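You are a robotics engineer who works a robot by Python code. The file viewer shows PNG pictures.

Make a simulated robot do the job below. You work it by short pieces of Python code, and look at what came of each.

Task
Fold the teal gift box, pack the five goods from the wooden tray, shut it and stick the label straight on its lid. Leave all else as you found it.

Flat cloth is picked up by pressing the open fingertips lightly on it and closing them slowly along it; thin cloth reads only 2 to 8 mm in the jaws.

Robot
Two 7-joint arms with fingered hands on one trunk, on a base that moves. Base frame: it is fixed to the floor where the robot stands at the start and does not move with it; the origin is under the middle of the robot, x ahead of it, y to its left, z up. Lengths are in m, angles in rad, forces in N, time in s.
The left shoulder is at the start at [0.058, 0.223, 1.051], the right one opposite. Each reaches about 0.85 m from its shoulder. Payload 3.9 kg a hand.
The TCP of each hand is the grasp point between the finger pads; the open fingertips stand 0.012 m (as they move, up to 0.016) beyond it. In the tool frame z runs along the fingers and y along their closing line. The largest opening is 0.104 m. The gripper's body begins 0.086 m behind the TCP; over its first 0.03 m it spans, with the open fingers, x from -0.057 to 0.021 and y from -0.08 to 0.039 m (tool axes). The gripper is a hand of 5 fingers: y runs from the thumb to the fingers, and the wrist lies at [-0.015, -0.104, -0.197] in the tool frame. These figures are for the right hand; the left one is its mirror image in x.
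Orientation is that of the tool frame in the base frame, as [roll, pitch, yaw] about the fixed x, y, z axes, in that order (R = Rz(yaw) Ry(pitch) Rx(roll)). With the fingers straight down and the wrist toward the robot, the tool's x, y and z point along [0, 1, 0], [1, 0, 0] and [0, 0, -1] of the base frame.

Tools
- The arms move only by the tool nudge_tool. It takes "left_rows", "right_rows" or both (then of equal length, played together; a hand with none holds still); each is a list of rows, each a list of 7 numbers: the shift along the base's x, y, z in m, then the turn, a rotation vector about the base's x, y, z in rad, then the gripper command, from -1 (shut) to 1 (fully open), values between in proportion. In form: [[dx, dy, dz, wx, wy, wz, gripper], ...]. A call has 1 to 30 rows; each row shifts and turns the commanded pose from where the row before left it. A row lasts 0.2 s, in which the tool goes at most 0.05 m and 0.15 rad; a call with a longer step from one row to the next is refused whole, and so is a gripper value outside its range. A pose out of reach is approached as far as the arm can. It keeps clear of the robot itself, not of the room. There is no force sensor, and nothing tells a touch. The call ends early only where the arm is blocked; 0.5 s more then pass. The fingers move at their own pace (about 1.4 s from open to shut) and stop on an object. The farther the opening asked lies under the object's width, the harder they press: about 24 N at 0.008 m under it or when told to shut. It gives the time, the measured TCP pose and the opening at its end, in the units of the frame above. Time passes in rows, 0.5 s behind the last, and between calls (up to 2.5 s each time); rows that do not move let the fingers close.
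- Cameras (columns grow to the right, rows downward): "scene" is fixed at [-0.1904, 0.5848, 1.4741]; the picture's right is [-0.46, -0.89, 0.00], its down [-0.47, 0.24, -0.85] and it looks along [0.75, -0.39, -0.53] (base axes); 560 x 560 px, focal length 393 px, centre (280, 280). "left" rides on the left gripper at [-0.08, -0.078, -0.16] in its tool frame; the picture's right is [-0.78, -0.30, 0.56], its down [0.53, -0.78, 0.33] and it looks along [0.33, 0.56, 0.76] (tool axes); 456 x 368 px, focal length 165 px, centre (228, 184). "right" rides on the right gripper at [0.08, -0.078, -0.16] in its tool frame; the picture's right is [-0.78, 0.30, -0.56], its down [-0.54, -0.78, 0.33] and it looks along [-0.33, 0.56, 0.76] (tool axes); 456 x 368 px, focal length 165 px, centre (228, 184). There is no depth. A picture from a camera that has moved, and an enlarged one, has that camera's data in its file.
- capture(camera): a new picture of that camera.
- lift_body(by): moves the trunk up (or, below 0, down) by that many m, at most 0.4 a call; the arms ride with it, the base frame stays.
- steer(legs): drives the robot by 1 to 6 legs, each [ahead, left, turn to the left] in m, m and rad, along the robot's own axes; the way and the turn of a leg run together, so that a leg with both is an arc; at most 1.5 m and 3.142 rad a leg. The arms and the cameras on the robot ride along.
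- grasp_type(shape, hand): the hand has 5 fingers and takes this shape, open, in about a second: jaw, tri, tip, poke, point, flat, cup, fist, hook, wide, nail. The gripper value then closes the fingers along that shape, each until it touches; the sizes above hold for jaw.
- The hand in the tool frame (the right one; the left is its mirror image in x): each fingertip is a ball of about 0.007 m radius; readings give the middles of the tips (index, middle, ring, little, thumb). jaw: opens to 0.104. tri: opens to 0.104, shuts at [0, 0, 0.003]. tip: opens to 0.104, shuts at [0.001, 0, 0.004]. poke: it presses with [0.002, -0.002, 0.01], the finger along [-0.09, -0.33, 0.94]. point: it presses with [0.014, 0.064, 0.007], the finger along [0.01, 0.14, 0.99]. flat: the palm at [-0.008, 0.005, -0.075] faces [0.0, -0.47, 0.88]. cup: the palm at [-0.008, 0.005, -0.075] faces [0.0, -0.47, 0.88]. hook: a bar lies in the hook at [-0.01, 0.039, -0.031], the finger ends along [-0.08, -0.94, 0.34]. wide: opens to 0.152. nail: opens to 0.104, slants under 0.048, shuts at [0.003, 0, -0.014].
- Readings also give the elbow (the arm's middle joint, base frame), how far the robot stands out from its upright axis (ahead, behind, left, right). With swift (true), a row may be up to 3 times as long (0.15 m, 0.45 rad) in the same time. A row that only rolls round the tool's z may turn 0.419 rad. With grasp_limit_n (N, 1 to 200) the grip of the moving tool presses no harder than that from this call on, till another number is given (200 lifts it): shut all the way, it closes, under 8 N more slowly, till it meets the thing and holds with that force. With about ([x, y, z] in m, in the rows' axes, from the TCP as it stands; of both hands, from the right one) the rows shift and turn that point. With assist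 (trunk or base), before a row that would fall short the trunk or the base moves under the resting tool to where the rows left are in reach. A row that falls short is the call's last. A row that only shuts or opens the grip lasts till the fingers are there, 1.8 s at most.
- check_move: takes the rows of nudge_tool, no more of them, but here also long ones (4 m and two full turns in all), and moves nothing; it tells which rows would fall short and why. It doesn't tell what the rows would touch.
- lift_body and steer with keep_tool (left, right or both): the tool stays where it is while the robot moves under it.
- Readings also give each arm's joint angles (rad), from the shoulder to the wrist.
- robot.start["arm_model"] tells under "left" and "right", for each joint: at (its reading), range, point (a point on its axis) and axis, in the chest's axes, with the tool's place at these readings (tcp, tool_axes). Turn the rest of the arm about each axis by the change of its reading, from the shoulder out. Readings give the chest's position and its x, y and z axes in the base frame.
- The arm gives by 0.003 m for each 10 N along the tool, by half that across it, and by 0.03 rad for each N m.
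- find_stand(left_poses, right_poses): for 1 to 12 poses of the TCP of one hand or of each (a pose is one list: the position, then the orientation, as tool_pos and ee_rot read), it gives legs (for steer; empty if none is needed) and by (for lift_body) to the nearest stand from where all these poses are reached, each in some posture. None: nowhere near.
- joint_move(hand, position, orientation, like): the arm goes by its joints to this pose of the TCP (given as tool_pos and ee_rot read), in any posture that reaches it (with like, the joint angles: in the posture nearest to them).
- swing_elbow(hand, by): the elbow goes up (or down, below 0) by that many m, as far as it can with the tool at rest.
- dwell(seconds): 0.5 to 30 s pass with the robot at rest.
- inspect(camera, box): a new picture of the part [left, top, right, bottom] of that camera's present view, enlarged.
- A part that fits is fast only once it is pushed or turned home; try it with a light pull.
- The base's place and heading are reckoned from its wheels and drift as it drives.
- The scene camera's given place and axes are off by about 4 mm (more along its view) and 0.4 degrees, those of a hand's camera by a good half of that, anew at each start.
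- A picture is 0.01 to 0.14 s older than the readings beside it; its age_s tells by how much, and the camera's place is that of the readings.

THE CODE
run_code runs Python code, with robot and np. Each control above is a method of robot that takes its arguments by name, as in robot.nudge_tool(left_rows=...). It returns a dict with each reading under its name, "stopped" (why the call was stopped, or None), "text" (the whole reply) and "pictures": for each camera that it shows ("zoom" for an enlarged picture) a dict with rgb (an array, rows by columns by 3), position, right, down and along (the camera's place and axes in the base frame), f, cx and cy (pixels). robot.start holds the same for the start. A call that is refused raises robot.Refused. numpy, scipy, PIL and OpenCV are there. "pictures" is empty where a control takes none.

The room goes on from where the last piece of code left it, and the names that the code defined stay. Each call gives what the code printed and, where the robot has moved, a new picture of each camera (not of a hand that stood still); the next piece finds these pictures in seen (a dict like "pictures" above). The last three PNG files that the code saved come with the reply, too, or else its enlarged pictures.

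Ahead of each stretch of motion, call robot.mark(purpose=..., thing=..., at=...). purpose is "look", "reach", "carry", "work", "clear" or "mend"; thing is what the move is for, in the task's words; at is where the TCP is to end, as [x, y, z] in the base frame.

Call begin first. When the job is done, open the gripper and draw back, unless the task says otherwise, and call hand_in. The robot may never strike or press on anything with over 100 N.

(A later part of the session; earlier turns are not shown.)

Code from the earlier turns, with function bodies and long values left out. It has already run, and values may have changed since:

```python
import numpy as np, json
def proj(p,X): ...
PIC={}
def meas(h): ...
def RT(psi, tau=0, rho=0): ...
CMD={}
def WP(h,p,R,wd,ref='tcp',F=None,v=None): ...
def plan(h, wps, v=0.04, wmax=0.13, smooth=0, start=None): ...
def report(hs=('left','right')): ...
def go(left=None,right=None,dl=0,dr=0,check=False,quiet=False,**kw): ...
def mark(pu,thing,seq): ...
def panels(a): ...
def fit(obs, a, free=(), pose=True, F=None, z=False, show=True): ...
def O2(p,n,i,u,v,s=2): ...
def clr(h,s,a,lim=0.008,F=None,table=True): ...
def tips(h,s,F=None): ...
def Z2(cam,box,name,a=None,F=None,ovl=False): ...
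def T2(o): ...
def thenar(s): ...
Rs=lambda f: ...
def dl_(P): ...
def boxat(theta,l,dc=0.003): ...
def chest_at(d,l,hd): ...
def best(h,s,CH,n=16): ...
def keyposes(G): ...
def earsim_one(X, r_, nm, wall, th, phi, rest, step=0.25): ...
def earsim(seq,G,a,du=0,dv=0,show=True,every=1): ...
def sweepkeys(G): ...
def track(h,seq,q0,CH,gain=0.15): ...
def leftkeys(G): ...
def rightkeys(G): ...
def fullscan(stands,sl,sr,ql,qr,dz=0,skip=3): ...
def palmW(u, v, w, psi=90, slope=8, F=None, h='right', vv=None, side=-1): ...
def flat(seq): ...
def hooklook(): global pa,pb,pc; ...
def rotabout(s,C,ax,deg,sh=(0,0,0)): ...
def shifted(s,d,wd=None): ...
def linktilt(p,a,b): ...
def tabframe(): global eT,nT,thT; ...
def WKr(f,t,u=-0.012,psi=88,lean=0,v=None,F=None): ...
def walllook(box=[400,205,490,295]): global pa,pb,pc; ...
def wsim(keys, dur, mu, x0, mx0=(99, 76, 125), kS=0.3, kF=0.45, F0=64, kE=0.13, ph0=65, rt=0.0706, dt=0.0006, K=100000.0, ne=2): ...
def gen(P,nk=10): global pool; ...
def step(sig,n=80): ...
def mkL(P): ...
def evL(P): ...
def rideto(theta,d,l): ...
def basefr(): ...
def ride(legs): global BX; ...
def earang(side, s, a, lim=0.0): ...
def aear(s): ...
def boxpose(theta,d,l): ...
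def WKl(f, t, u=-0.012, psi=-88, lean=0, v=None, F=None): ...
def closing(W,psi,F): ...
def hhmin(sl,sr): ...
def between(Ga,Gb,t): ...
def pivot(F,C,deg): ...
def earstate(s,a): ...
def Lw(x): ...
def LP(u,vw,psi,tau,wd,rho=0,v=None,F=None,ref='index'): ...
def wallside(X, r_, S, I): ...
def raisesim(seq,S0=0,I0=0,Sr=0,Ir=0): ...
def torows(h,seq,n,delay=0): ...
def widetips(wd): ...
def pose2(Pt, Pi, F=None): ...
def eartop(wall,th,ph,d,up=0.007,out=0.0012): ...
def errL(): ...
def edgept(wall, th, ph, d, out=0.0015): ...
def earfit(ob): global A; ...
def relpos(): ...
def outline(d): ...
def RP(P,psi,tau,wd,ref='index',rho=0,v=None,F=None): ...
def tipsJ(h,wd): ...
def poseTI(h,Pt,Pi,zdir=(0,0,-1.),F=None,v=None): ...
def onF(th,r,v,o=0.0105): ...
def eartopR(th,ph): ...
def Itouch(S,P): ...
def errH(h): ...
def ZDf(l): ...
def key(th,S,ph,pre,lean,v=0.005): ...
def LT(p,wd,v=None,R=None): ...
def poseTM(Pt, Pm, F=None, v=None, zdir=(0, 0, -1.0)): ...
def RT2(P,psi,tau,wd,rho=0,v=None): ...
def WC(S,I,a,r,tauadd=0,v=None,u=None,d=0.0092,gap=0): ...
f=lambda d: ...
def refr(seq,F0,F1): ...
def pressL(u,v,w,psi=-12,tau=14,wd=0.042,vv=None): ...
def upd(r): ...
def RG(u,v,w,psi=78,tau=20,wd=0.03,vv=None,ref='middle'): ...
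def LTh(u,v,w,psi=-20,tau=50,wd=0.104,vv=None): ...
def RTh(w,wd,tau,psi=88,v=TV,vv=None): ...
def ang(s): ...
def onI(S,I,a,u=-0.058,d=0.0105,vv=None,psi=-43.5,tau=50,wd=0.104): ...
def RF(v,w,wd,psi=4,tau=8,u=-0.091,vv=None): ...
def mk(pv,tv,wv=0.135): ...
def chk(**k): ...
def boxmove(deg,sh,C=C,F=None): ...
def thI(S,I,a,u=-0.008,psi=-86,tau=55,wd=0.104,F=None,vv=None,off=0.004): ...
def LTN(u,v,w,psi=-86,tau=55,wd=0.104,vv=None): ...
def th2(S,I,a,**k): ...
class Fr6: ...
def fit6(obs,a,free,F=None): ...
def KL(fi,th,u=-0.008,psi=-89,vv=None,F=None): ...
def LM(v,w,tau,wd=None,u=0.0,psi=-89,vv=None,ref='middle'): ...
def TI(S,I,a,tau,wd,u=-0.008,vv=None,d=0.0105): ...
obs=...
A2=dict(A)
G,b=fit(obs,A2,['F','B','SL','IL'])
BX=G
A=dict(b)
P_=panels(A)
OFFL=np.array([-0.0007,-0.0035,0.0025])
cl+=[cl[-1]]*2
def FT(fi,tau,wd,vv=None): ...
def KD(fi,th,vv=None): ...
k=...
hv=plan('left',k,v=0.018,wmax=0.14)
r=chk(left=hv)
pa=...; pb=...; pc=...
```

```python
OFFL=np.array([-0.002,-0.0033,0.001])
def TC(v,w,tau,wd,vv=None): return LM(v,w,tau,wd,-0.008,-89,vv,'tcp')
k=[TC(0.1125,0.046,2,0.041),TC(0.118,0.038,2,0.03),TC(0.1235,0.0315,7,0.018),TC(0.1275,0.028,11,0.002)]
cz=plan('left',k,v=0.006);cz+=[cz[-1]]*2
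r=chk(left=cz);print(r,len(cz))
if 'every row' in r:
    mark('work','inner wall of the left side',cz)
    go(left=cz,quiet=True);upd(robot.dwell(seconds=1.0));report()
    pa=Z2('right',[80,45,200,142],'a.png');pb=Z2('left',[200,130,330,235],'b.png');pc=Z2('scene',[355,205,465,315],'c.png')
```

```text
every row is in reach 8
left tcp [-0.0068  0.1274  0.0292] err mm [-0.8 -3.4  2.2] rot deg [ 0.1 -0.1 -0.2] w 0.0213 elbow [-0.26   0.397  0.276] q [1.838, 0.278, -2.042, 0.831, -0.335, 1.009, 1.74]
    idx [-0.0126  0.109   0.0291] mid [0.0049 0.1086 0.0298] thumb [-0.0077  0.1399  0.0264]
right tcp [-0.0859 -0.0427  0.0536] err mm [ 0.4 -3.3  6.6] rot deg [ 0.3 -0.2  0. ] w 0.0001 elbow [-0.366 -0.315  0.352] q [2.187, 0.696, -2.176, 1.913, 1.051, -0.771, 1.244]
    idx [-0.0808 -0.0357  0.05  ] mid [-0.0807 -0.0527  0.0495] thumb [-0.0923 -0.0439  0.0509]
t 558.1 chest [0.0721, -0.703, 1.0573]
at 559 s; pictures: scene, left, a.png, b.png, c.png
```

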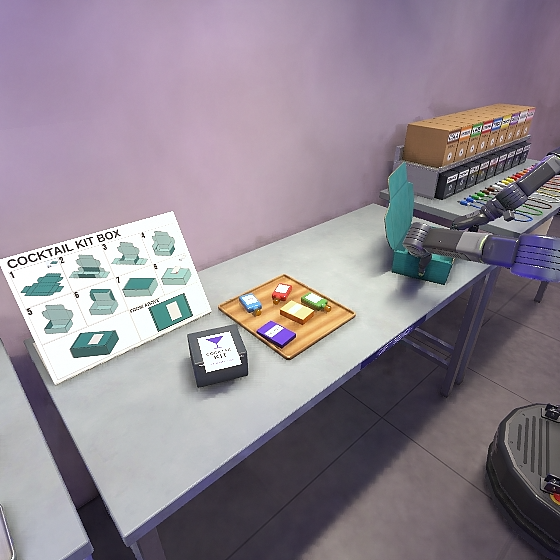

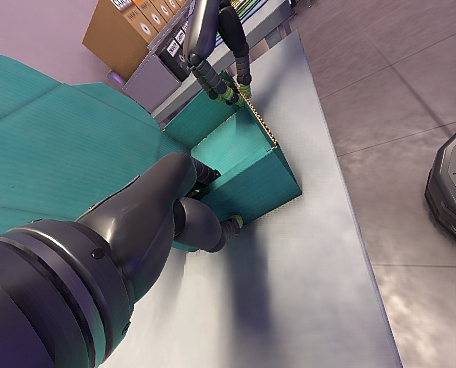

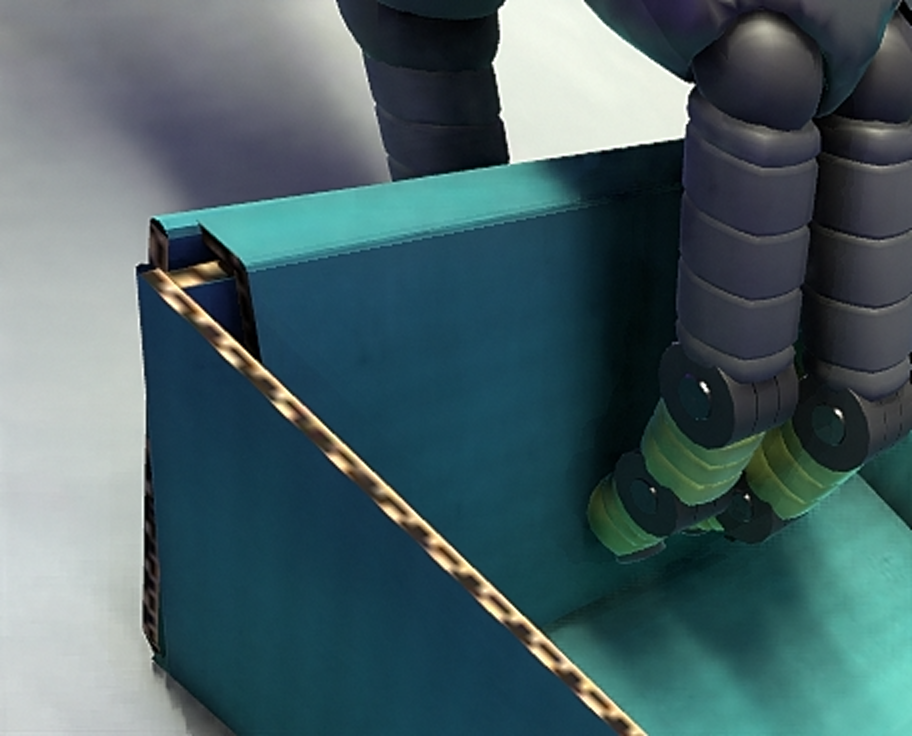

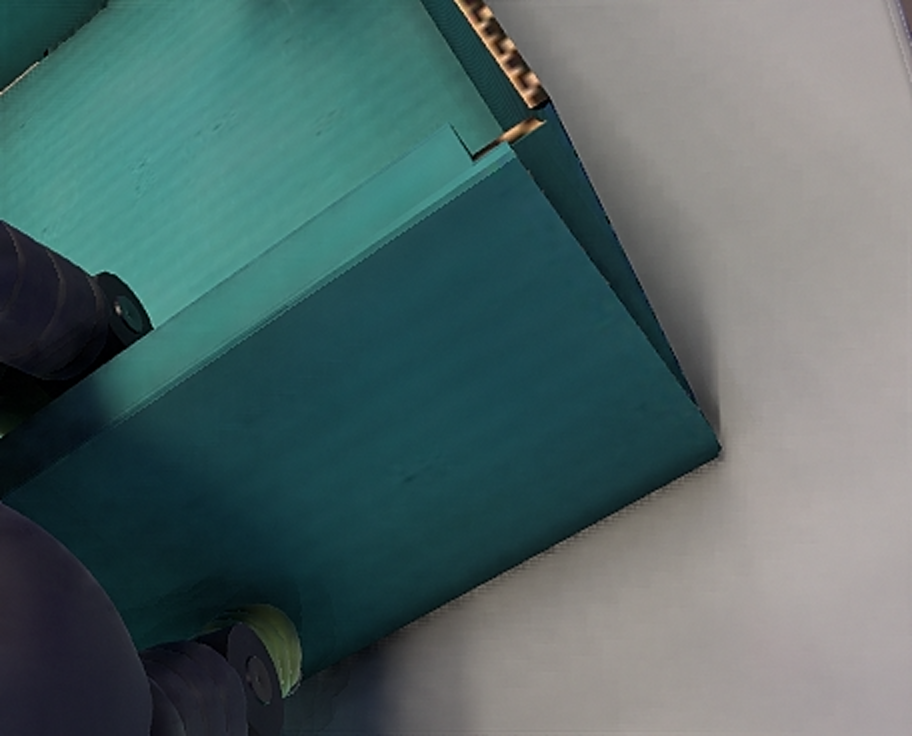

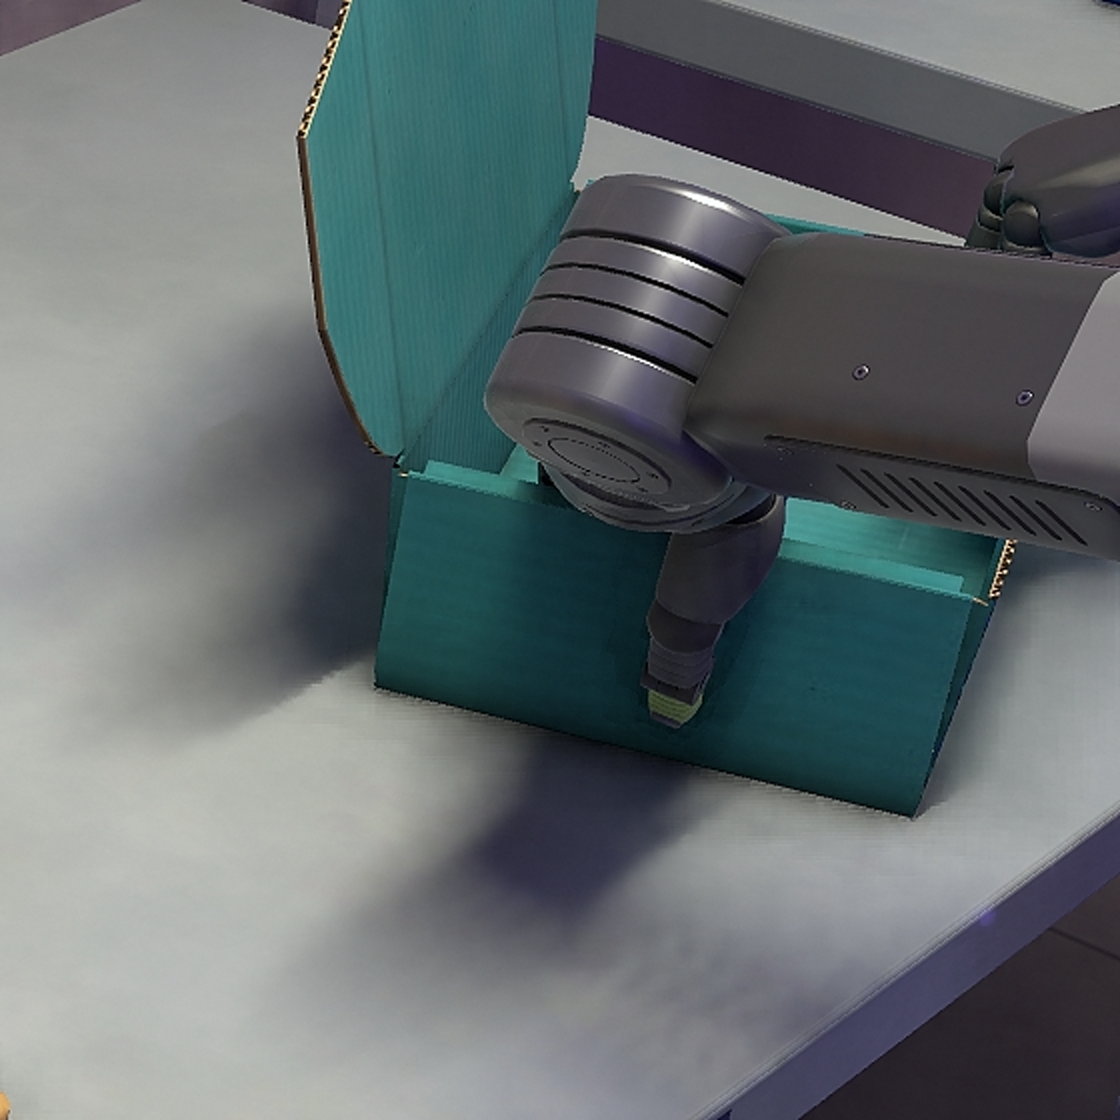

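```python
R0=tuple(CMD['right']);Lm=(*meas('left'),0.01)
def pressR(u,v,w,psi=12,tau=14,wd=0.042,vv=None): return WP('right',[u,v,w],RT(psi,tau),wd,'index',v=vv)
rw=[shifted(R0,[0,0,0.003],0.012),shifted(R0,[0,0,0.009],0.026)]
rw+=plan('right',[shifted(R0,[0,0.006,0.052],0.04)+(0.024,),pressR(-0.066,0.06,0.115),pressR(-0.066,0.11,0.112),pressR(-0.066,0.124,0.100,vv=0.02)],v=0.04,smooth=1,start=rw[-1]);rw.append(rw[-1])
Aq={**A,'SL':90,'IL':180}
for s in rw: print(np.round(BX.b(s[0]),3),hhmin(Lm,s),clr('right',s,Aq,0.005))
r=chk(right=rw);print(r)
if 'every row' in r:
    mark('reach','top of the left side wall',rw)
    go(right=rw)
    pa=Z2('right',[166,160,266,240],'a.png');pb=Z2('left',[230,135,316,204],'b.png');pc=Z2('scene',[355,205,465,315],'c.png')
```

```text
[-0.086 -0.039  0.05 ] (np.float64(0.126), np.str_('middle'), np.str_('index')) {'thumb-F': 2}
[-0.086 -0.039  0.056] (np.float64(0.125), np.str_('middle'), np.str_('index')) {}
[-0.086 -0.037  0.077] (np.float64(0.123), np.str_('middle'), np.str_('index')) {}
[-0.087 -0.027  0.094] (np.float64(0.116), np.str_('middle'), np.str_('index')) {}
[-0.088 -0.002  0.103] (np.float64(0.098), np.str_('middle'), np.str_('index')) {}
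[-0.09   0.032  0.108] (np.float64(0.073), np.str_('index'), np.str_('index')) {}
[-0.091  0.066  0.11 ] (np.float64(0.049), np.str_('index'), np.str_('index')) {}
[-0.092  0.094  0.106] (np.float64(0.034), np.str_('index'), np.str_('index')) {}
[-0.092  0.112  0.097] (np.float64(0.024), np.str_('index'), np.str_('middle')) {}
[-0.092  0.112  0.097] (np.float64(0.024), np.str_('index'), np.str_('middle')) {}
every row is in reach
left tcp [-0.006   0.1283  0.0286] err mm [-0.  -2.5  1.6] rot deg [ 0.  -0.1 -0. ] w 0.0114 elbow [-0.262  0.398  0.272] q [1.847, 0.284, -2.042, 0.848, -0.337, 1.002, 1.744]
    idx [-0.012   0.1161  0.0279] mid [0.0054 0.115  0.0283] thumb [-0.0069  0.1345  0.0275]
right tcp [-0.0923  0.1151  0.0991] err mm [-0.6  2.7  2.4] rot deg [-0.3  0.2 -0.3] w 0.0417 elbow [-0.309 -0.201  0.376] q [2.182, 0.311, -2.014, 1.89, 0.911, -1.03, 1.655]
    idx [-0.0657  0.1265  0.1017] mid [-0.0624  0.1102  0.1022] thumb [-0.1187  0.1081  0.089 ]
t 561.7 chest [0.0736, -0.7028, 1.0571]
at 562 s; pictures: scene, right, left, a.png, b.png, c.png
```

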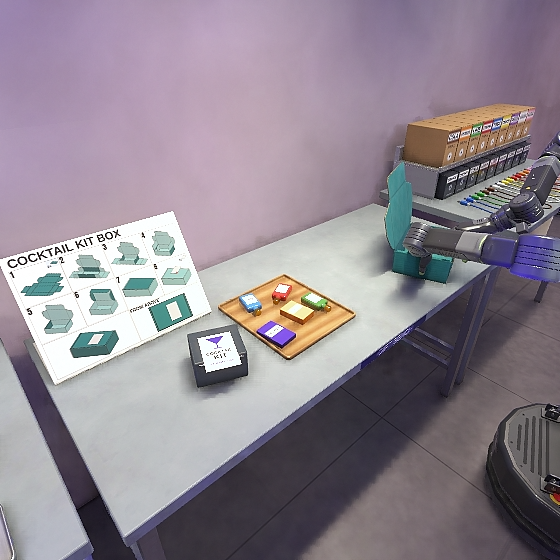

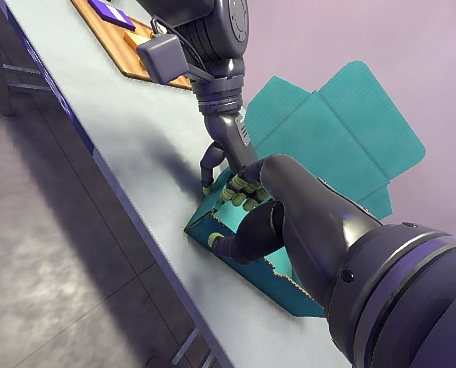

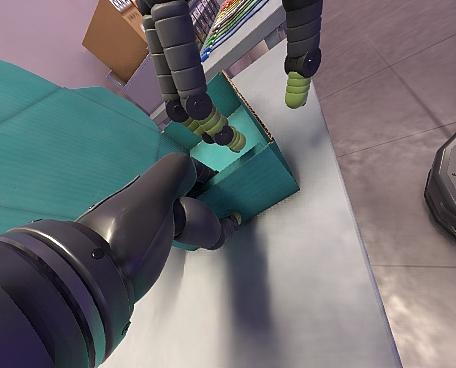

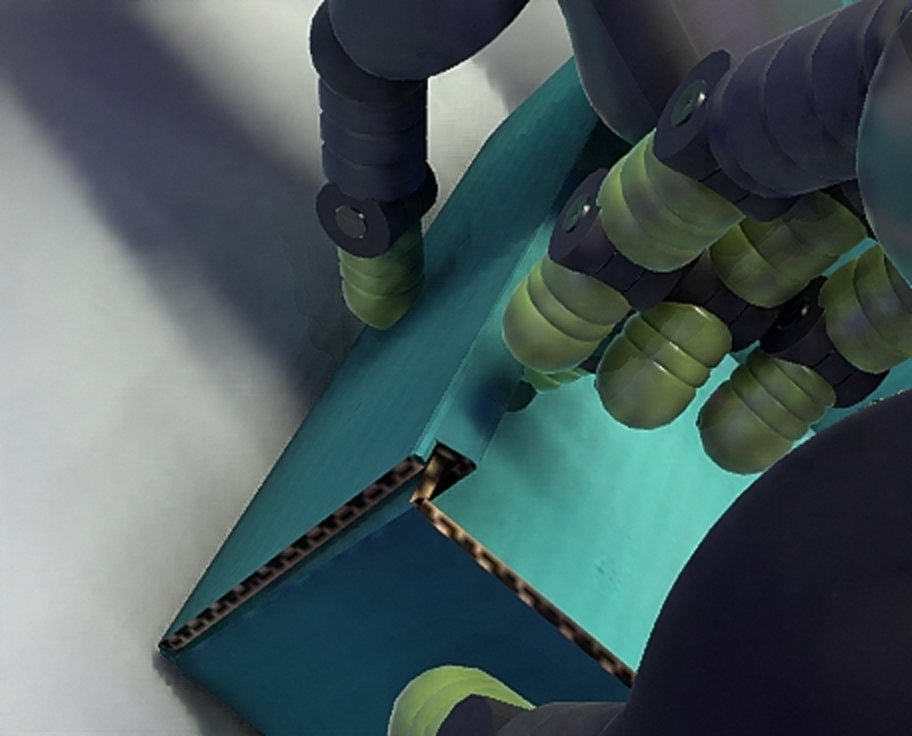

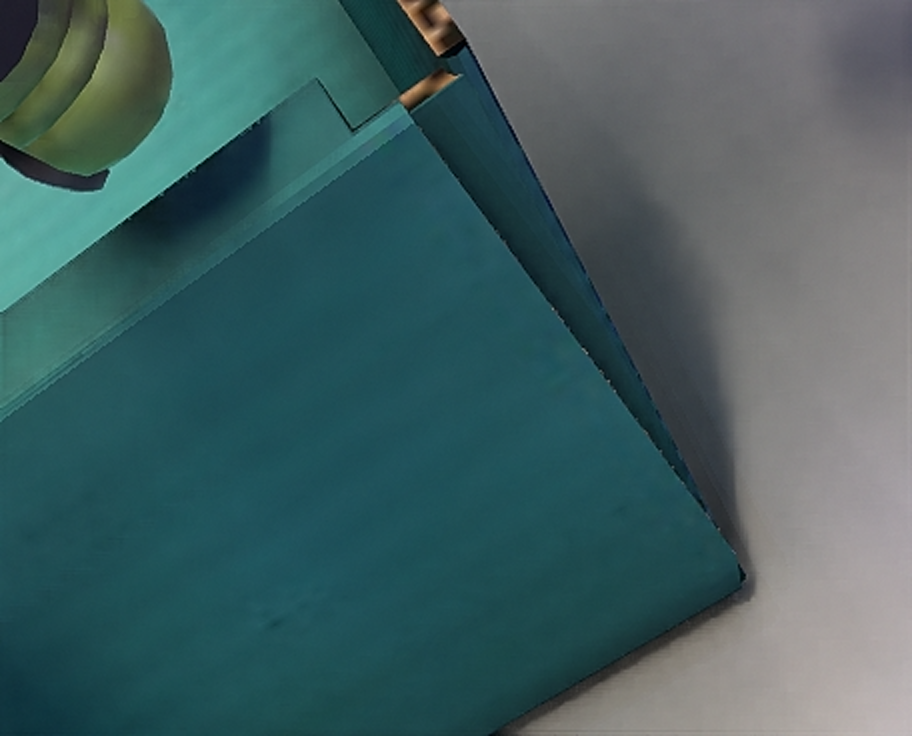

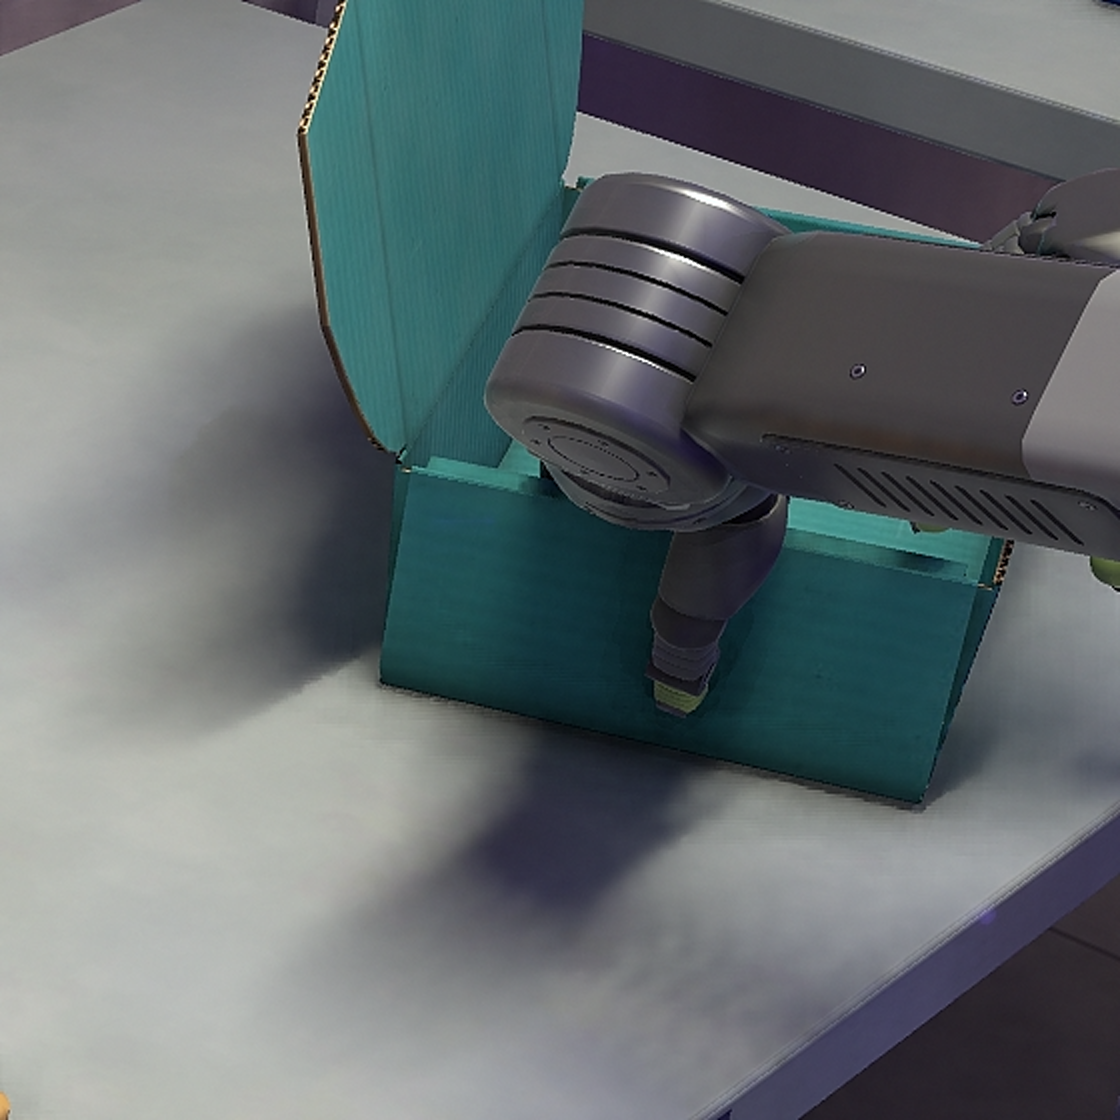

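```python
print('link inner top',T2([(pa,475,465),(pb,317,79)]))
print('link outer top',T2([(pa,437,443),(pb,353,130)]))
print('outer wall bottom',T2([(pa,160,645),(pb,742,588)]))
print('tip',T2([(pa,556,322),(pb,97,98)]))
```

```text
link inner top (array([-0.0805,  0.1211,  0.0842]), [array([-3.6,  1.4]), array([-6.4, -2.3])])
link outer top (array([-0.0808,  0.127 ,  0.0829]), [array([-3.8,  1.3]), array([-6.7, -2.5])])
outer wall bottom (array([-0.0843,  0.129 ,  0.005 ]), [array([-3.8,  0.6]), array([-5.9, -2.6])])
tip (array([-0.0672,  0.1266,  0.1003]), [array([-8.2,  3.7]), array([-15.8,  -6.1])])
at 562 s; pictures: none, as the robot has not moved
```

```python
Rh=tuple(CMD['right']);L0=tuple(CMD['left'])
pr=[shifted(Rh,[0.001,-0.0045,-d]) for d in(0.004,0.009,0.0145,0.020,0.020)]
ld=[L0,L0,shifted(L0,[0,0,-0.002]),shifted(L0,[0,0,-0.004]),shifted(L0,[0,0,-0.004])]
mark('work','tabs of the left side wall into their slots',pr)
go(left=ld,right=pr)
pa=Z2('right',[190,185,240,225],'a.png');pb=Z2('left',[230,135,316,204],'b.png')
```

```text
left tcp [-0.0049  0.1282  0.0269] err mm [ 1.1 -2.6  3.9] rot deg [-0.1 -0.2 -0. ] w 0.0114 elbow [-0.262  0.396  0.274] q [1.815, 0.271, -2.039, 0.81, -0.333, 1.009, 1.724]
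    idx [-0.0109  0.116   0.0262] mid [0.0066 0.1149 0.0266] thumb [-0.0058  0.1344  0.0258]
right tcp [-0.0907  0.1068  0.0841] err mm [ 0.  -1.1  7.4] rot deg [ 0.1 -0.6 -0.2] w 0.0432 elbow [-0.308 -0.209  0.366] q [2.128, 0.326, -2.039, 1.894, 0.826, -1.016, 1.691]
    idx [-0.0626  0.1186  0.0875] mid [-0.0608  0.1019  0.0875] thumb [-0.1169  0.0998  0.0736]
t 563.0 chest [0.0702, -0.7053, 1.0611]
at 563 s; pictures: scene, right, a.png, b.png
```

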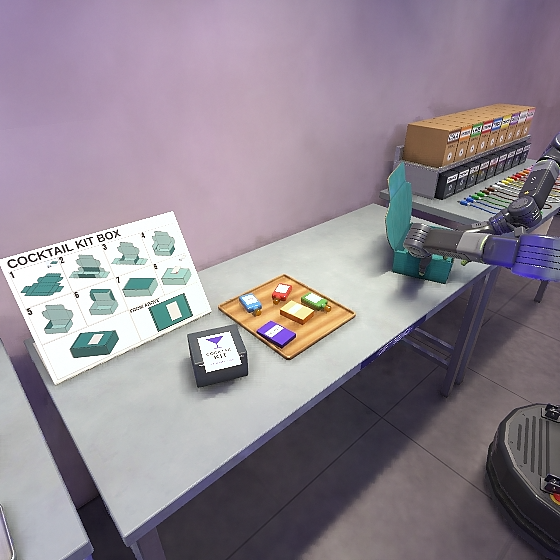

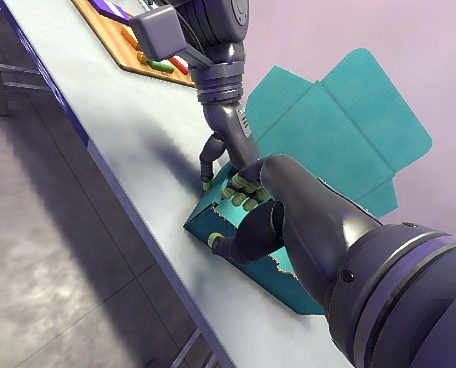

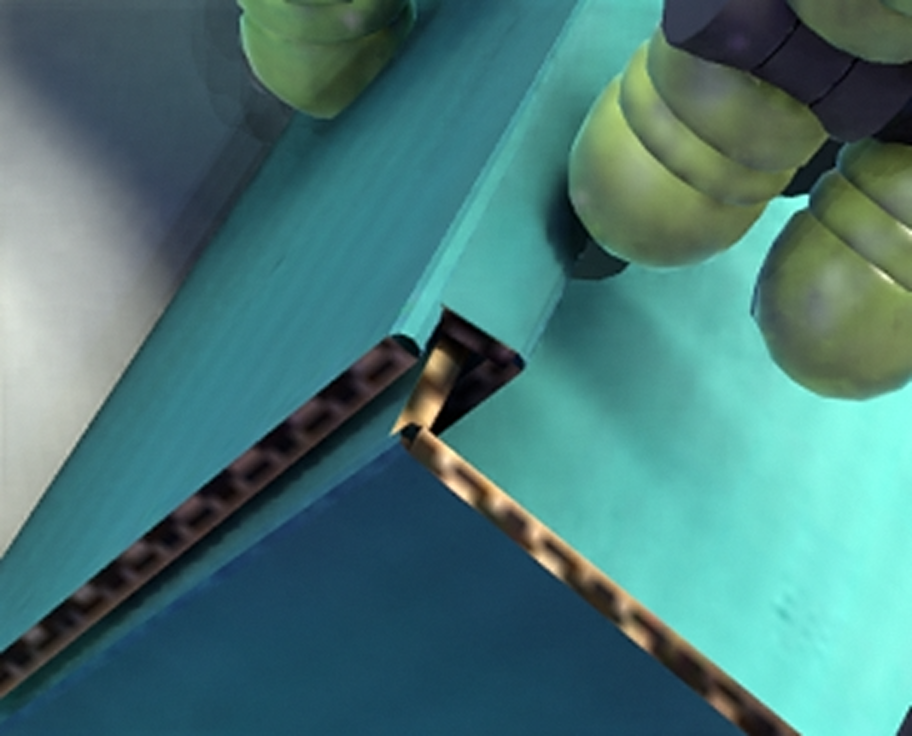

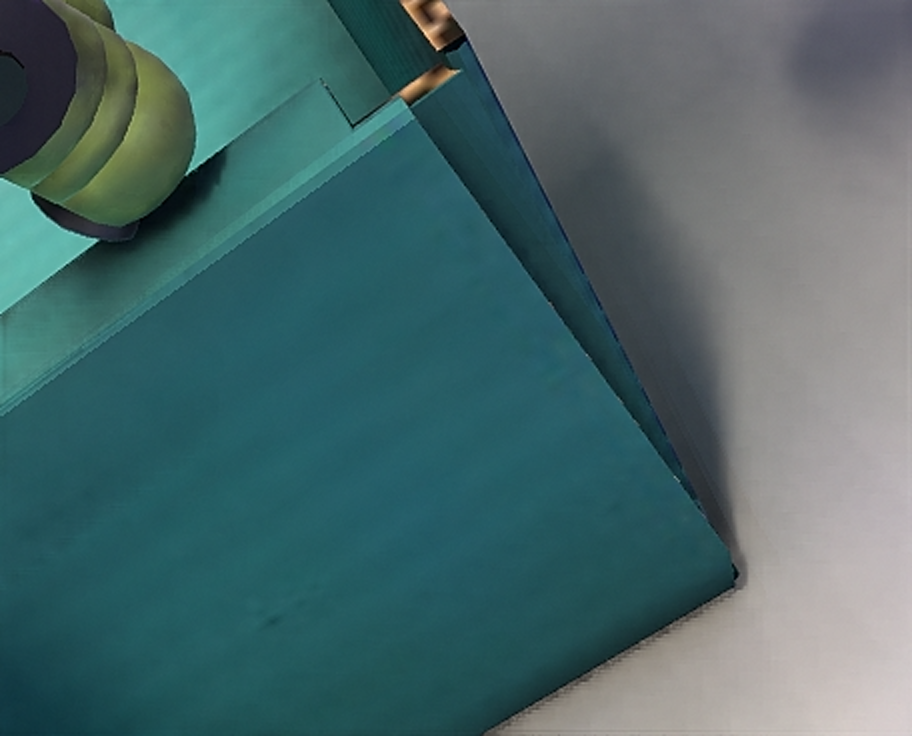

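```python
Rh=tuple(CMD['right']);L0=tuple(CMD['left'])
pr=[shifted(Rh,[0,0.003,-0.002]),shifted(Rh,[0,0.004,-0.005]),shifted(Rh,[0,0.004,-0.008]),shifted(Rh,[0,0.004,-0.009])]+[shifted(Rh,[0,0.004,-0.009])]*2
ld=[shifted(L0,[0,0,-0.002]),shifted(L0,[0,0,-0.003]),shifted(L0,[0,-0.001,-0.002],0.009),shifted(L0,[0,-0.002,0.001],0.017),shifted(L0,[0,-0.003,0.003],0.02),shifted(L0,[0,-0.003,0.003],0.02)]
mark('work','tabs of the left side wall into their slots',pr)
go(left=ld,right=pr)
pa=Z2('right',[190,185,240,225],'a.png');pb=Z2('left',[230,135,316,204],'b.png')
```

```text
left tcp [-0.0088  0.1248  0.0265] err mm [-2.8 -3.   0.5] rot deg [ 0.1 -0.1 -0. ] w 0.02 elbow [-0.26   0.392  0.271] q [1.815, 0.264, -2.039, 0.806, -0.335, 1.011, 1.731]
    idx [-0.0147  0.1096  0.0259] mid [0.0024 0.108  0.0266] thumb [-0.0088  0.1366  0.0235]
right tcp [-0.0902  0.1101  0.0826] err mm [ 0.5 -1.8 14.9] rot deg [ 0.7 -1.8 -0.2] w 0.0422 elbow [-0.304 -0.209  0.364] q [2.112, 0.323, -2.035, 1.892, 0.787, -1.025, 1.712]
    idx [-0.0655  0.1224  0.0866] mid [-0.0604  0.1052  0.0866] thumb [-0.1162  0.1032  0.0715]
t 564.8 chest [0.0677, -0.7057, 1.0605]
at 565 s; pictures: scene, right, left, a.png, b.png
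```

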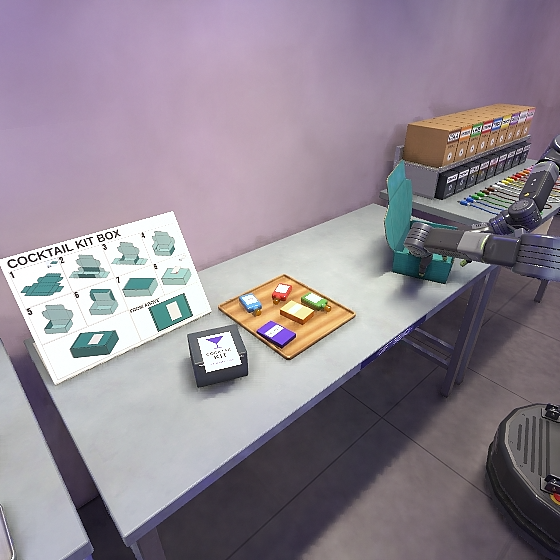

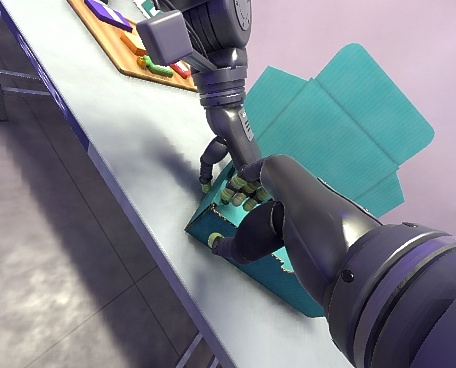

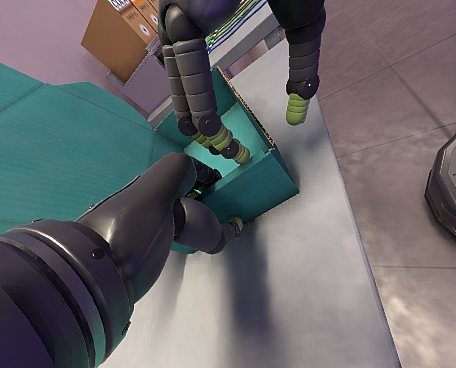

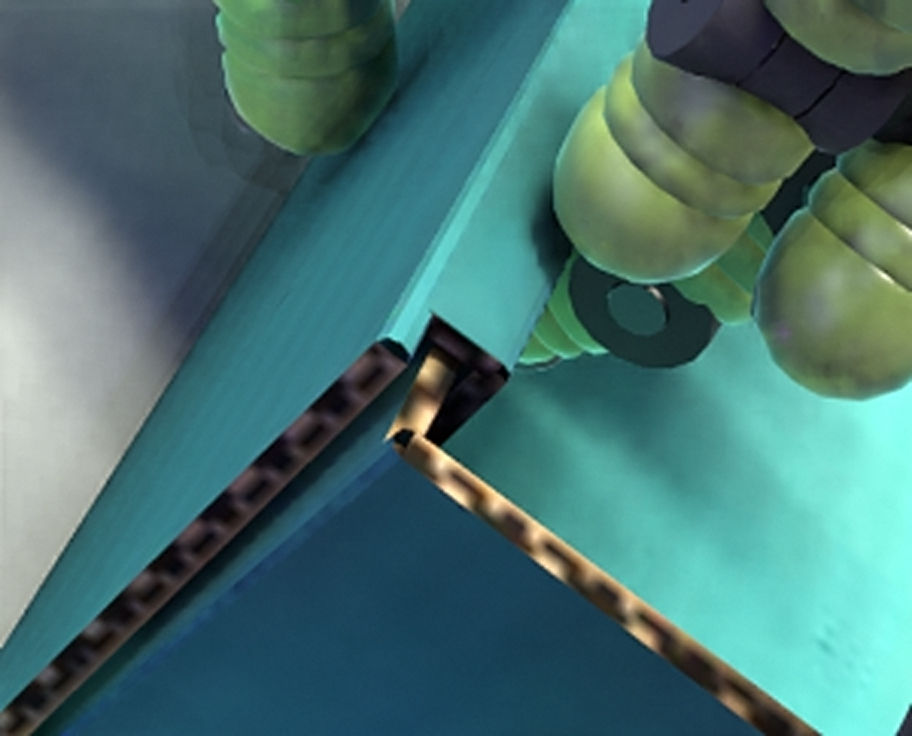

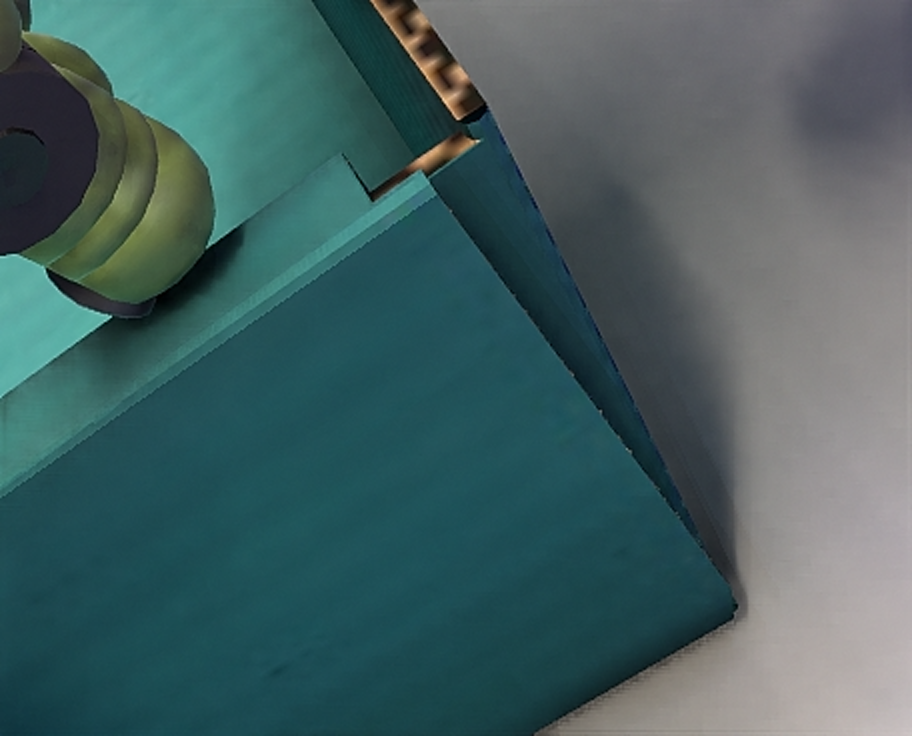

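```python
Rh=tuple(CMD['right']);L0=tuple(CMD['left'])
rw=[shifted(Rh,[0,-0.001,0.007]),shifted(Rh,[0,-0.002,0.016])]
rw+=plan('right',[shifted(Rh,[-0.003,-0.02,0.045])+(0.022,),RF(-0.04,0.15,0.06,8,8,-0.085)],v=0.04,smooth=1,start=rw[-1]);rw.append(rw[-1])
ld=[L0,L0,shifted(L0,[0,0.001,0],0.026),shifted(L0,[0,0.001,0.002],0.032)]
r=chk(left=ld,right=rw);print(r)
mark('clear','top of the left side wall',rw)
go(left=ld,right=rw)
c=proj(PIC['right'],BX.w([0.02,0.122,0.03]))[0];print(c)
pa=Z2('right',[int(c[0]-50),int(c[1]-40),int(c[0]+50),int(c[1]+41)],'a.png');pb=Z2('left',[230,135,316,204],'b.png');pc=Z2('scene',[355,205,465,315],'c.png')
```

```text
every row is in reach
left tcp [-0.0066  0.1238  0.0277] err mm [-0.6 -5.  -0.3] rot deg [ 0.1  0.1 -0.1] w 0.0314 elbow [-0.262  0.396  0.275] q [1.827, 0.271, -2.039, 0.822, -0.337, 1.005, 1.738]
    idx [-0.0118  0.1007  0.0281] mid [0.004  0.1002 0.028 ] thumb [-0.0074  0.1474  0.0191]
right tcp [-0.0834 -0.0422  0.1501] err mm [ 1.6 -2.2  0.1] rot deg [-0.1 -0.1  0. ] w 0.058 elbow [-0.389 -0.316  0.392] q [2.337, 0.703, -2.086, 1.92, 1.215, -0.925, 1.216]
    idx [-0.0485 -0.0315  0.1514] mid [-0.0449 -0.048   0.1521] thumb [-0.1203 -0.0473  0.1411]
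t 567.6 chest [0.0719, -0.7048, 1.0605]
[202.10488869 183.52048221]
at 568 s; pictures: scene, right, left, a.png, b.png, c.png
```

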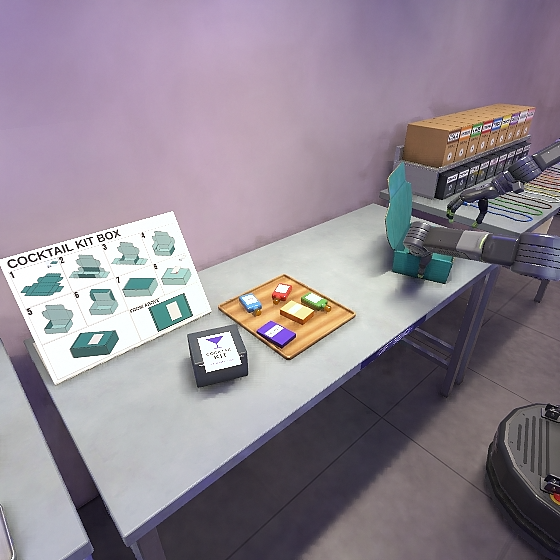

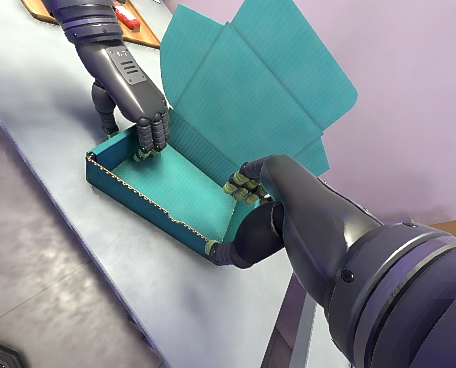

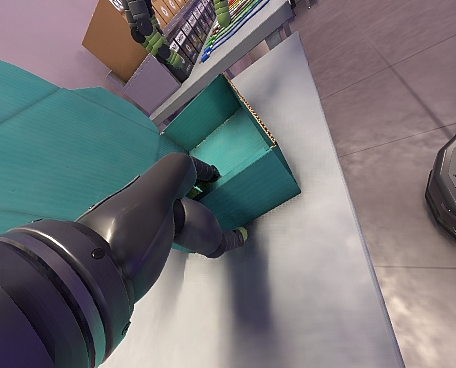

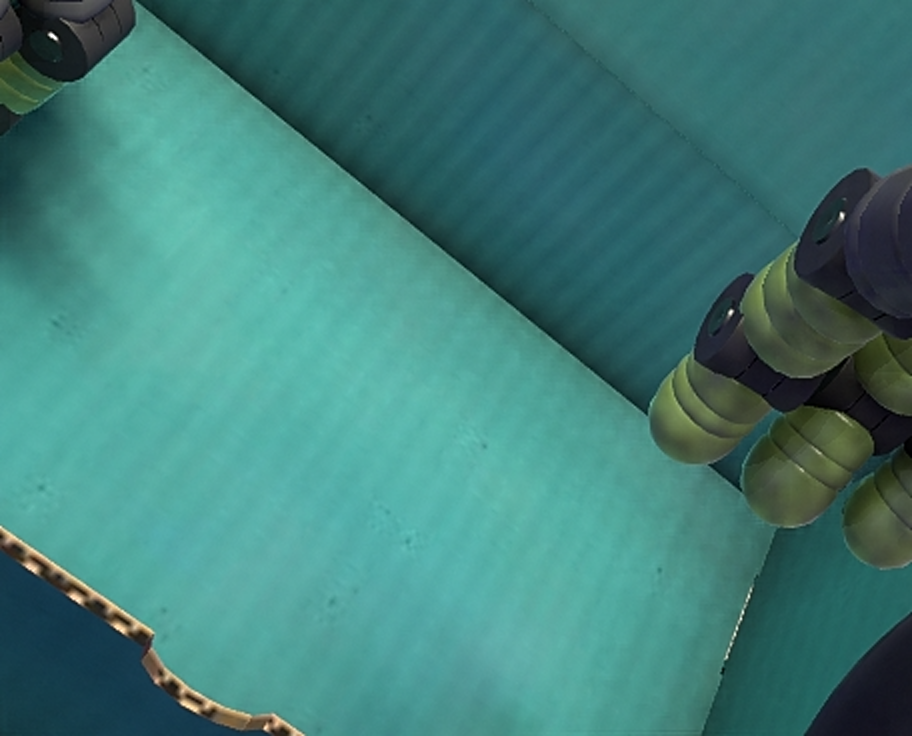

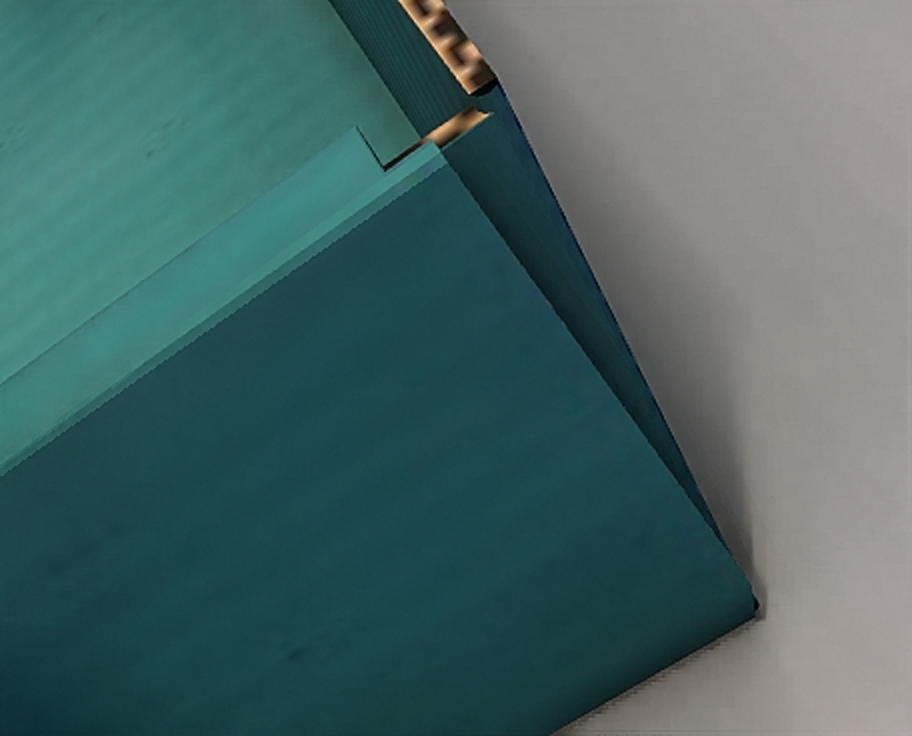

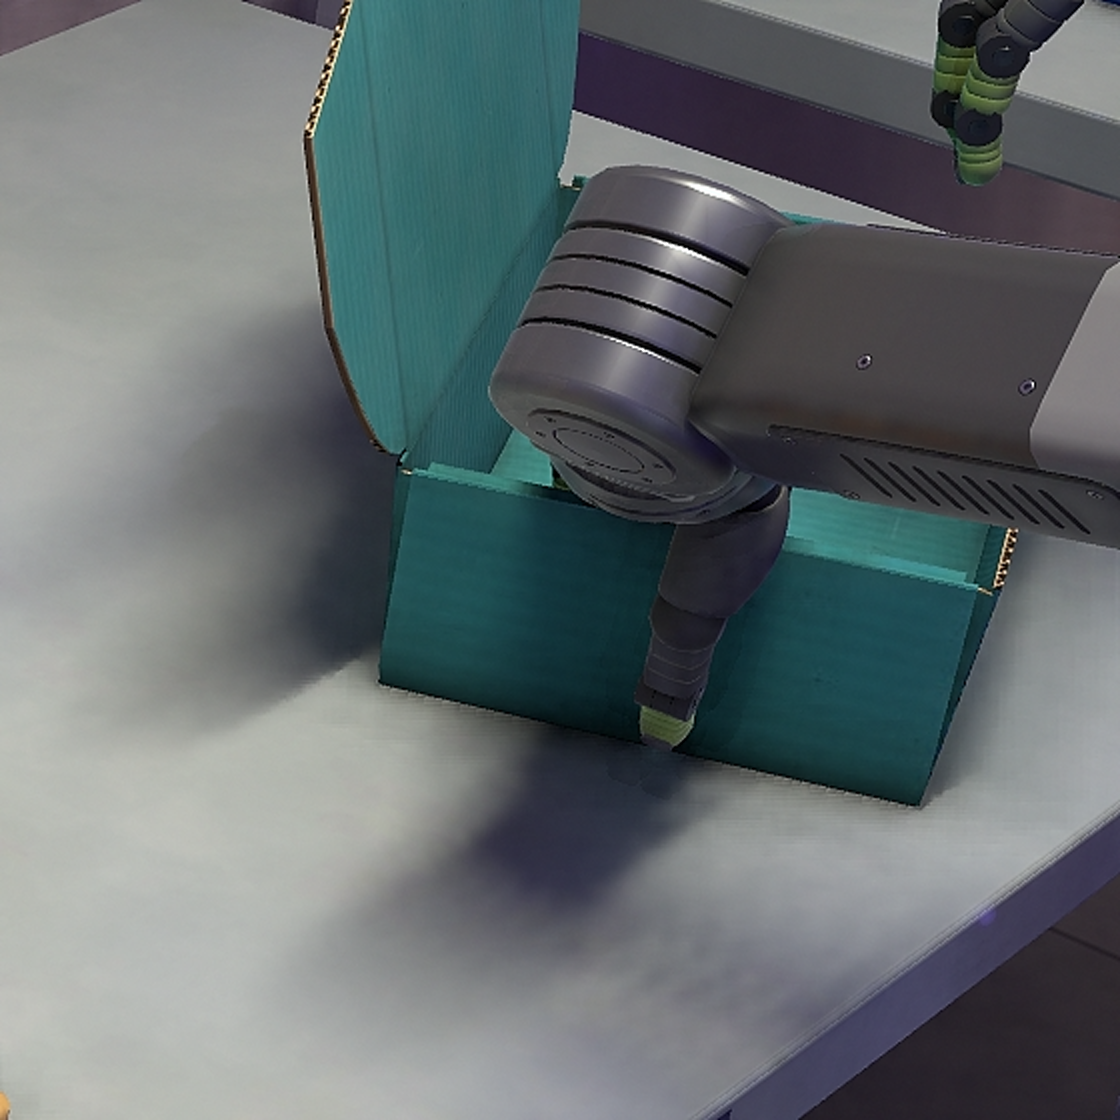

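```python
pa=Z2('right',[100,120,190,193],'a.png')
pg=Z2('scene',[215,235,365,385],'b.png')
pk=Z2('scene',[0,200,215,415],'c.png')
```

```text
at 568 s; pictures: a.png, b.png, c.png
```

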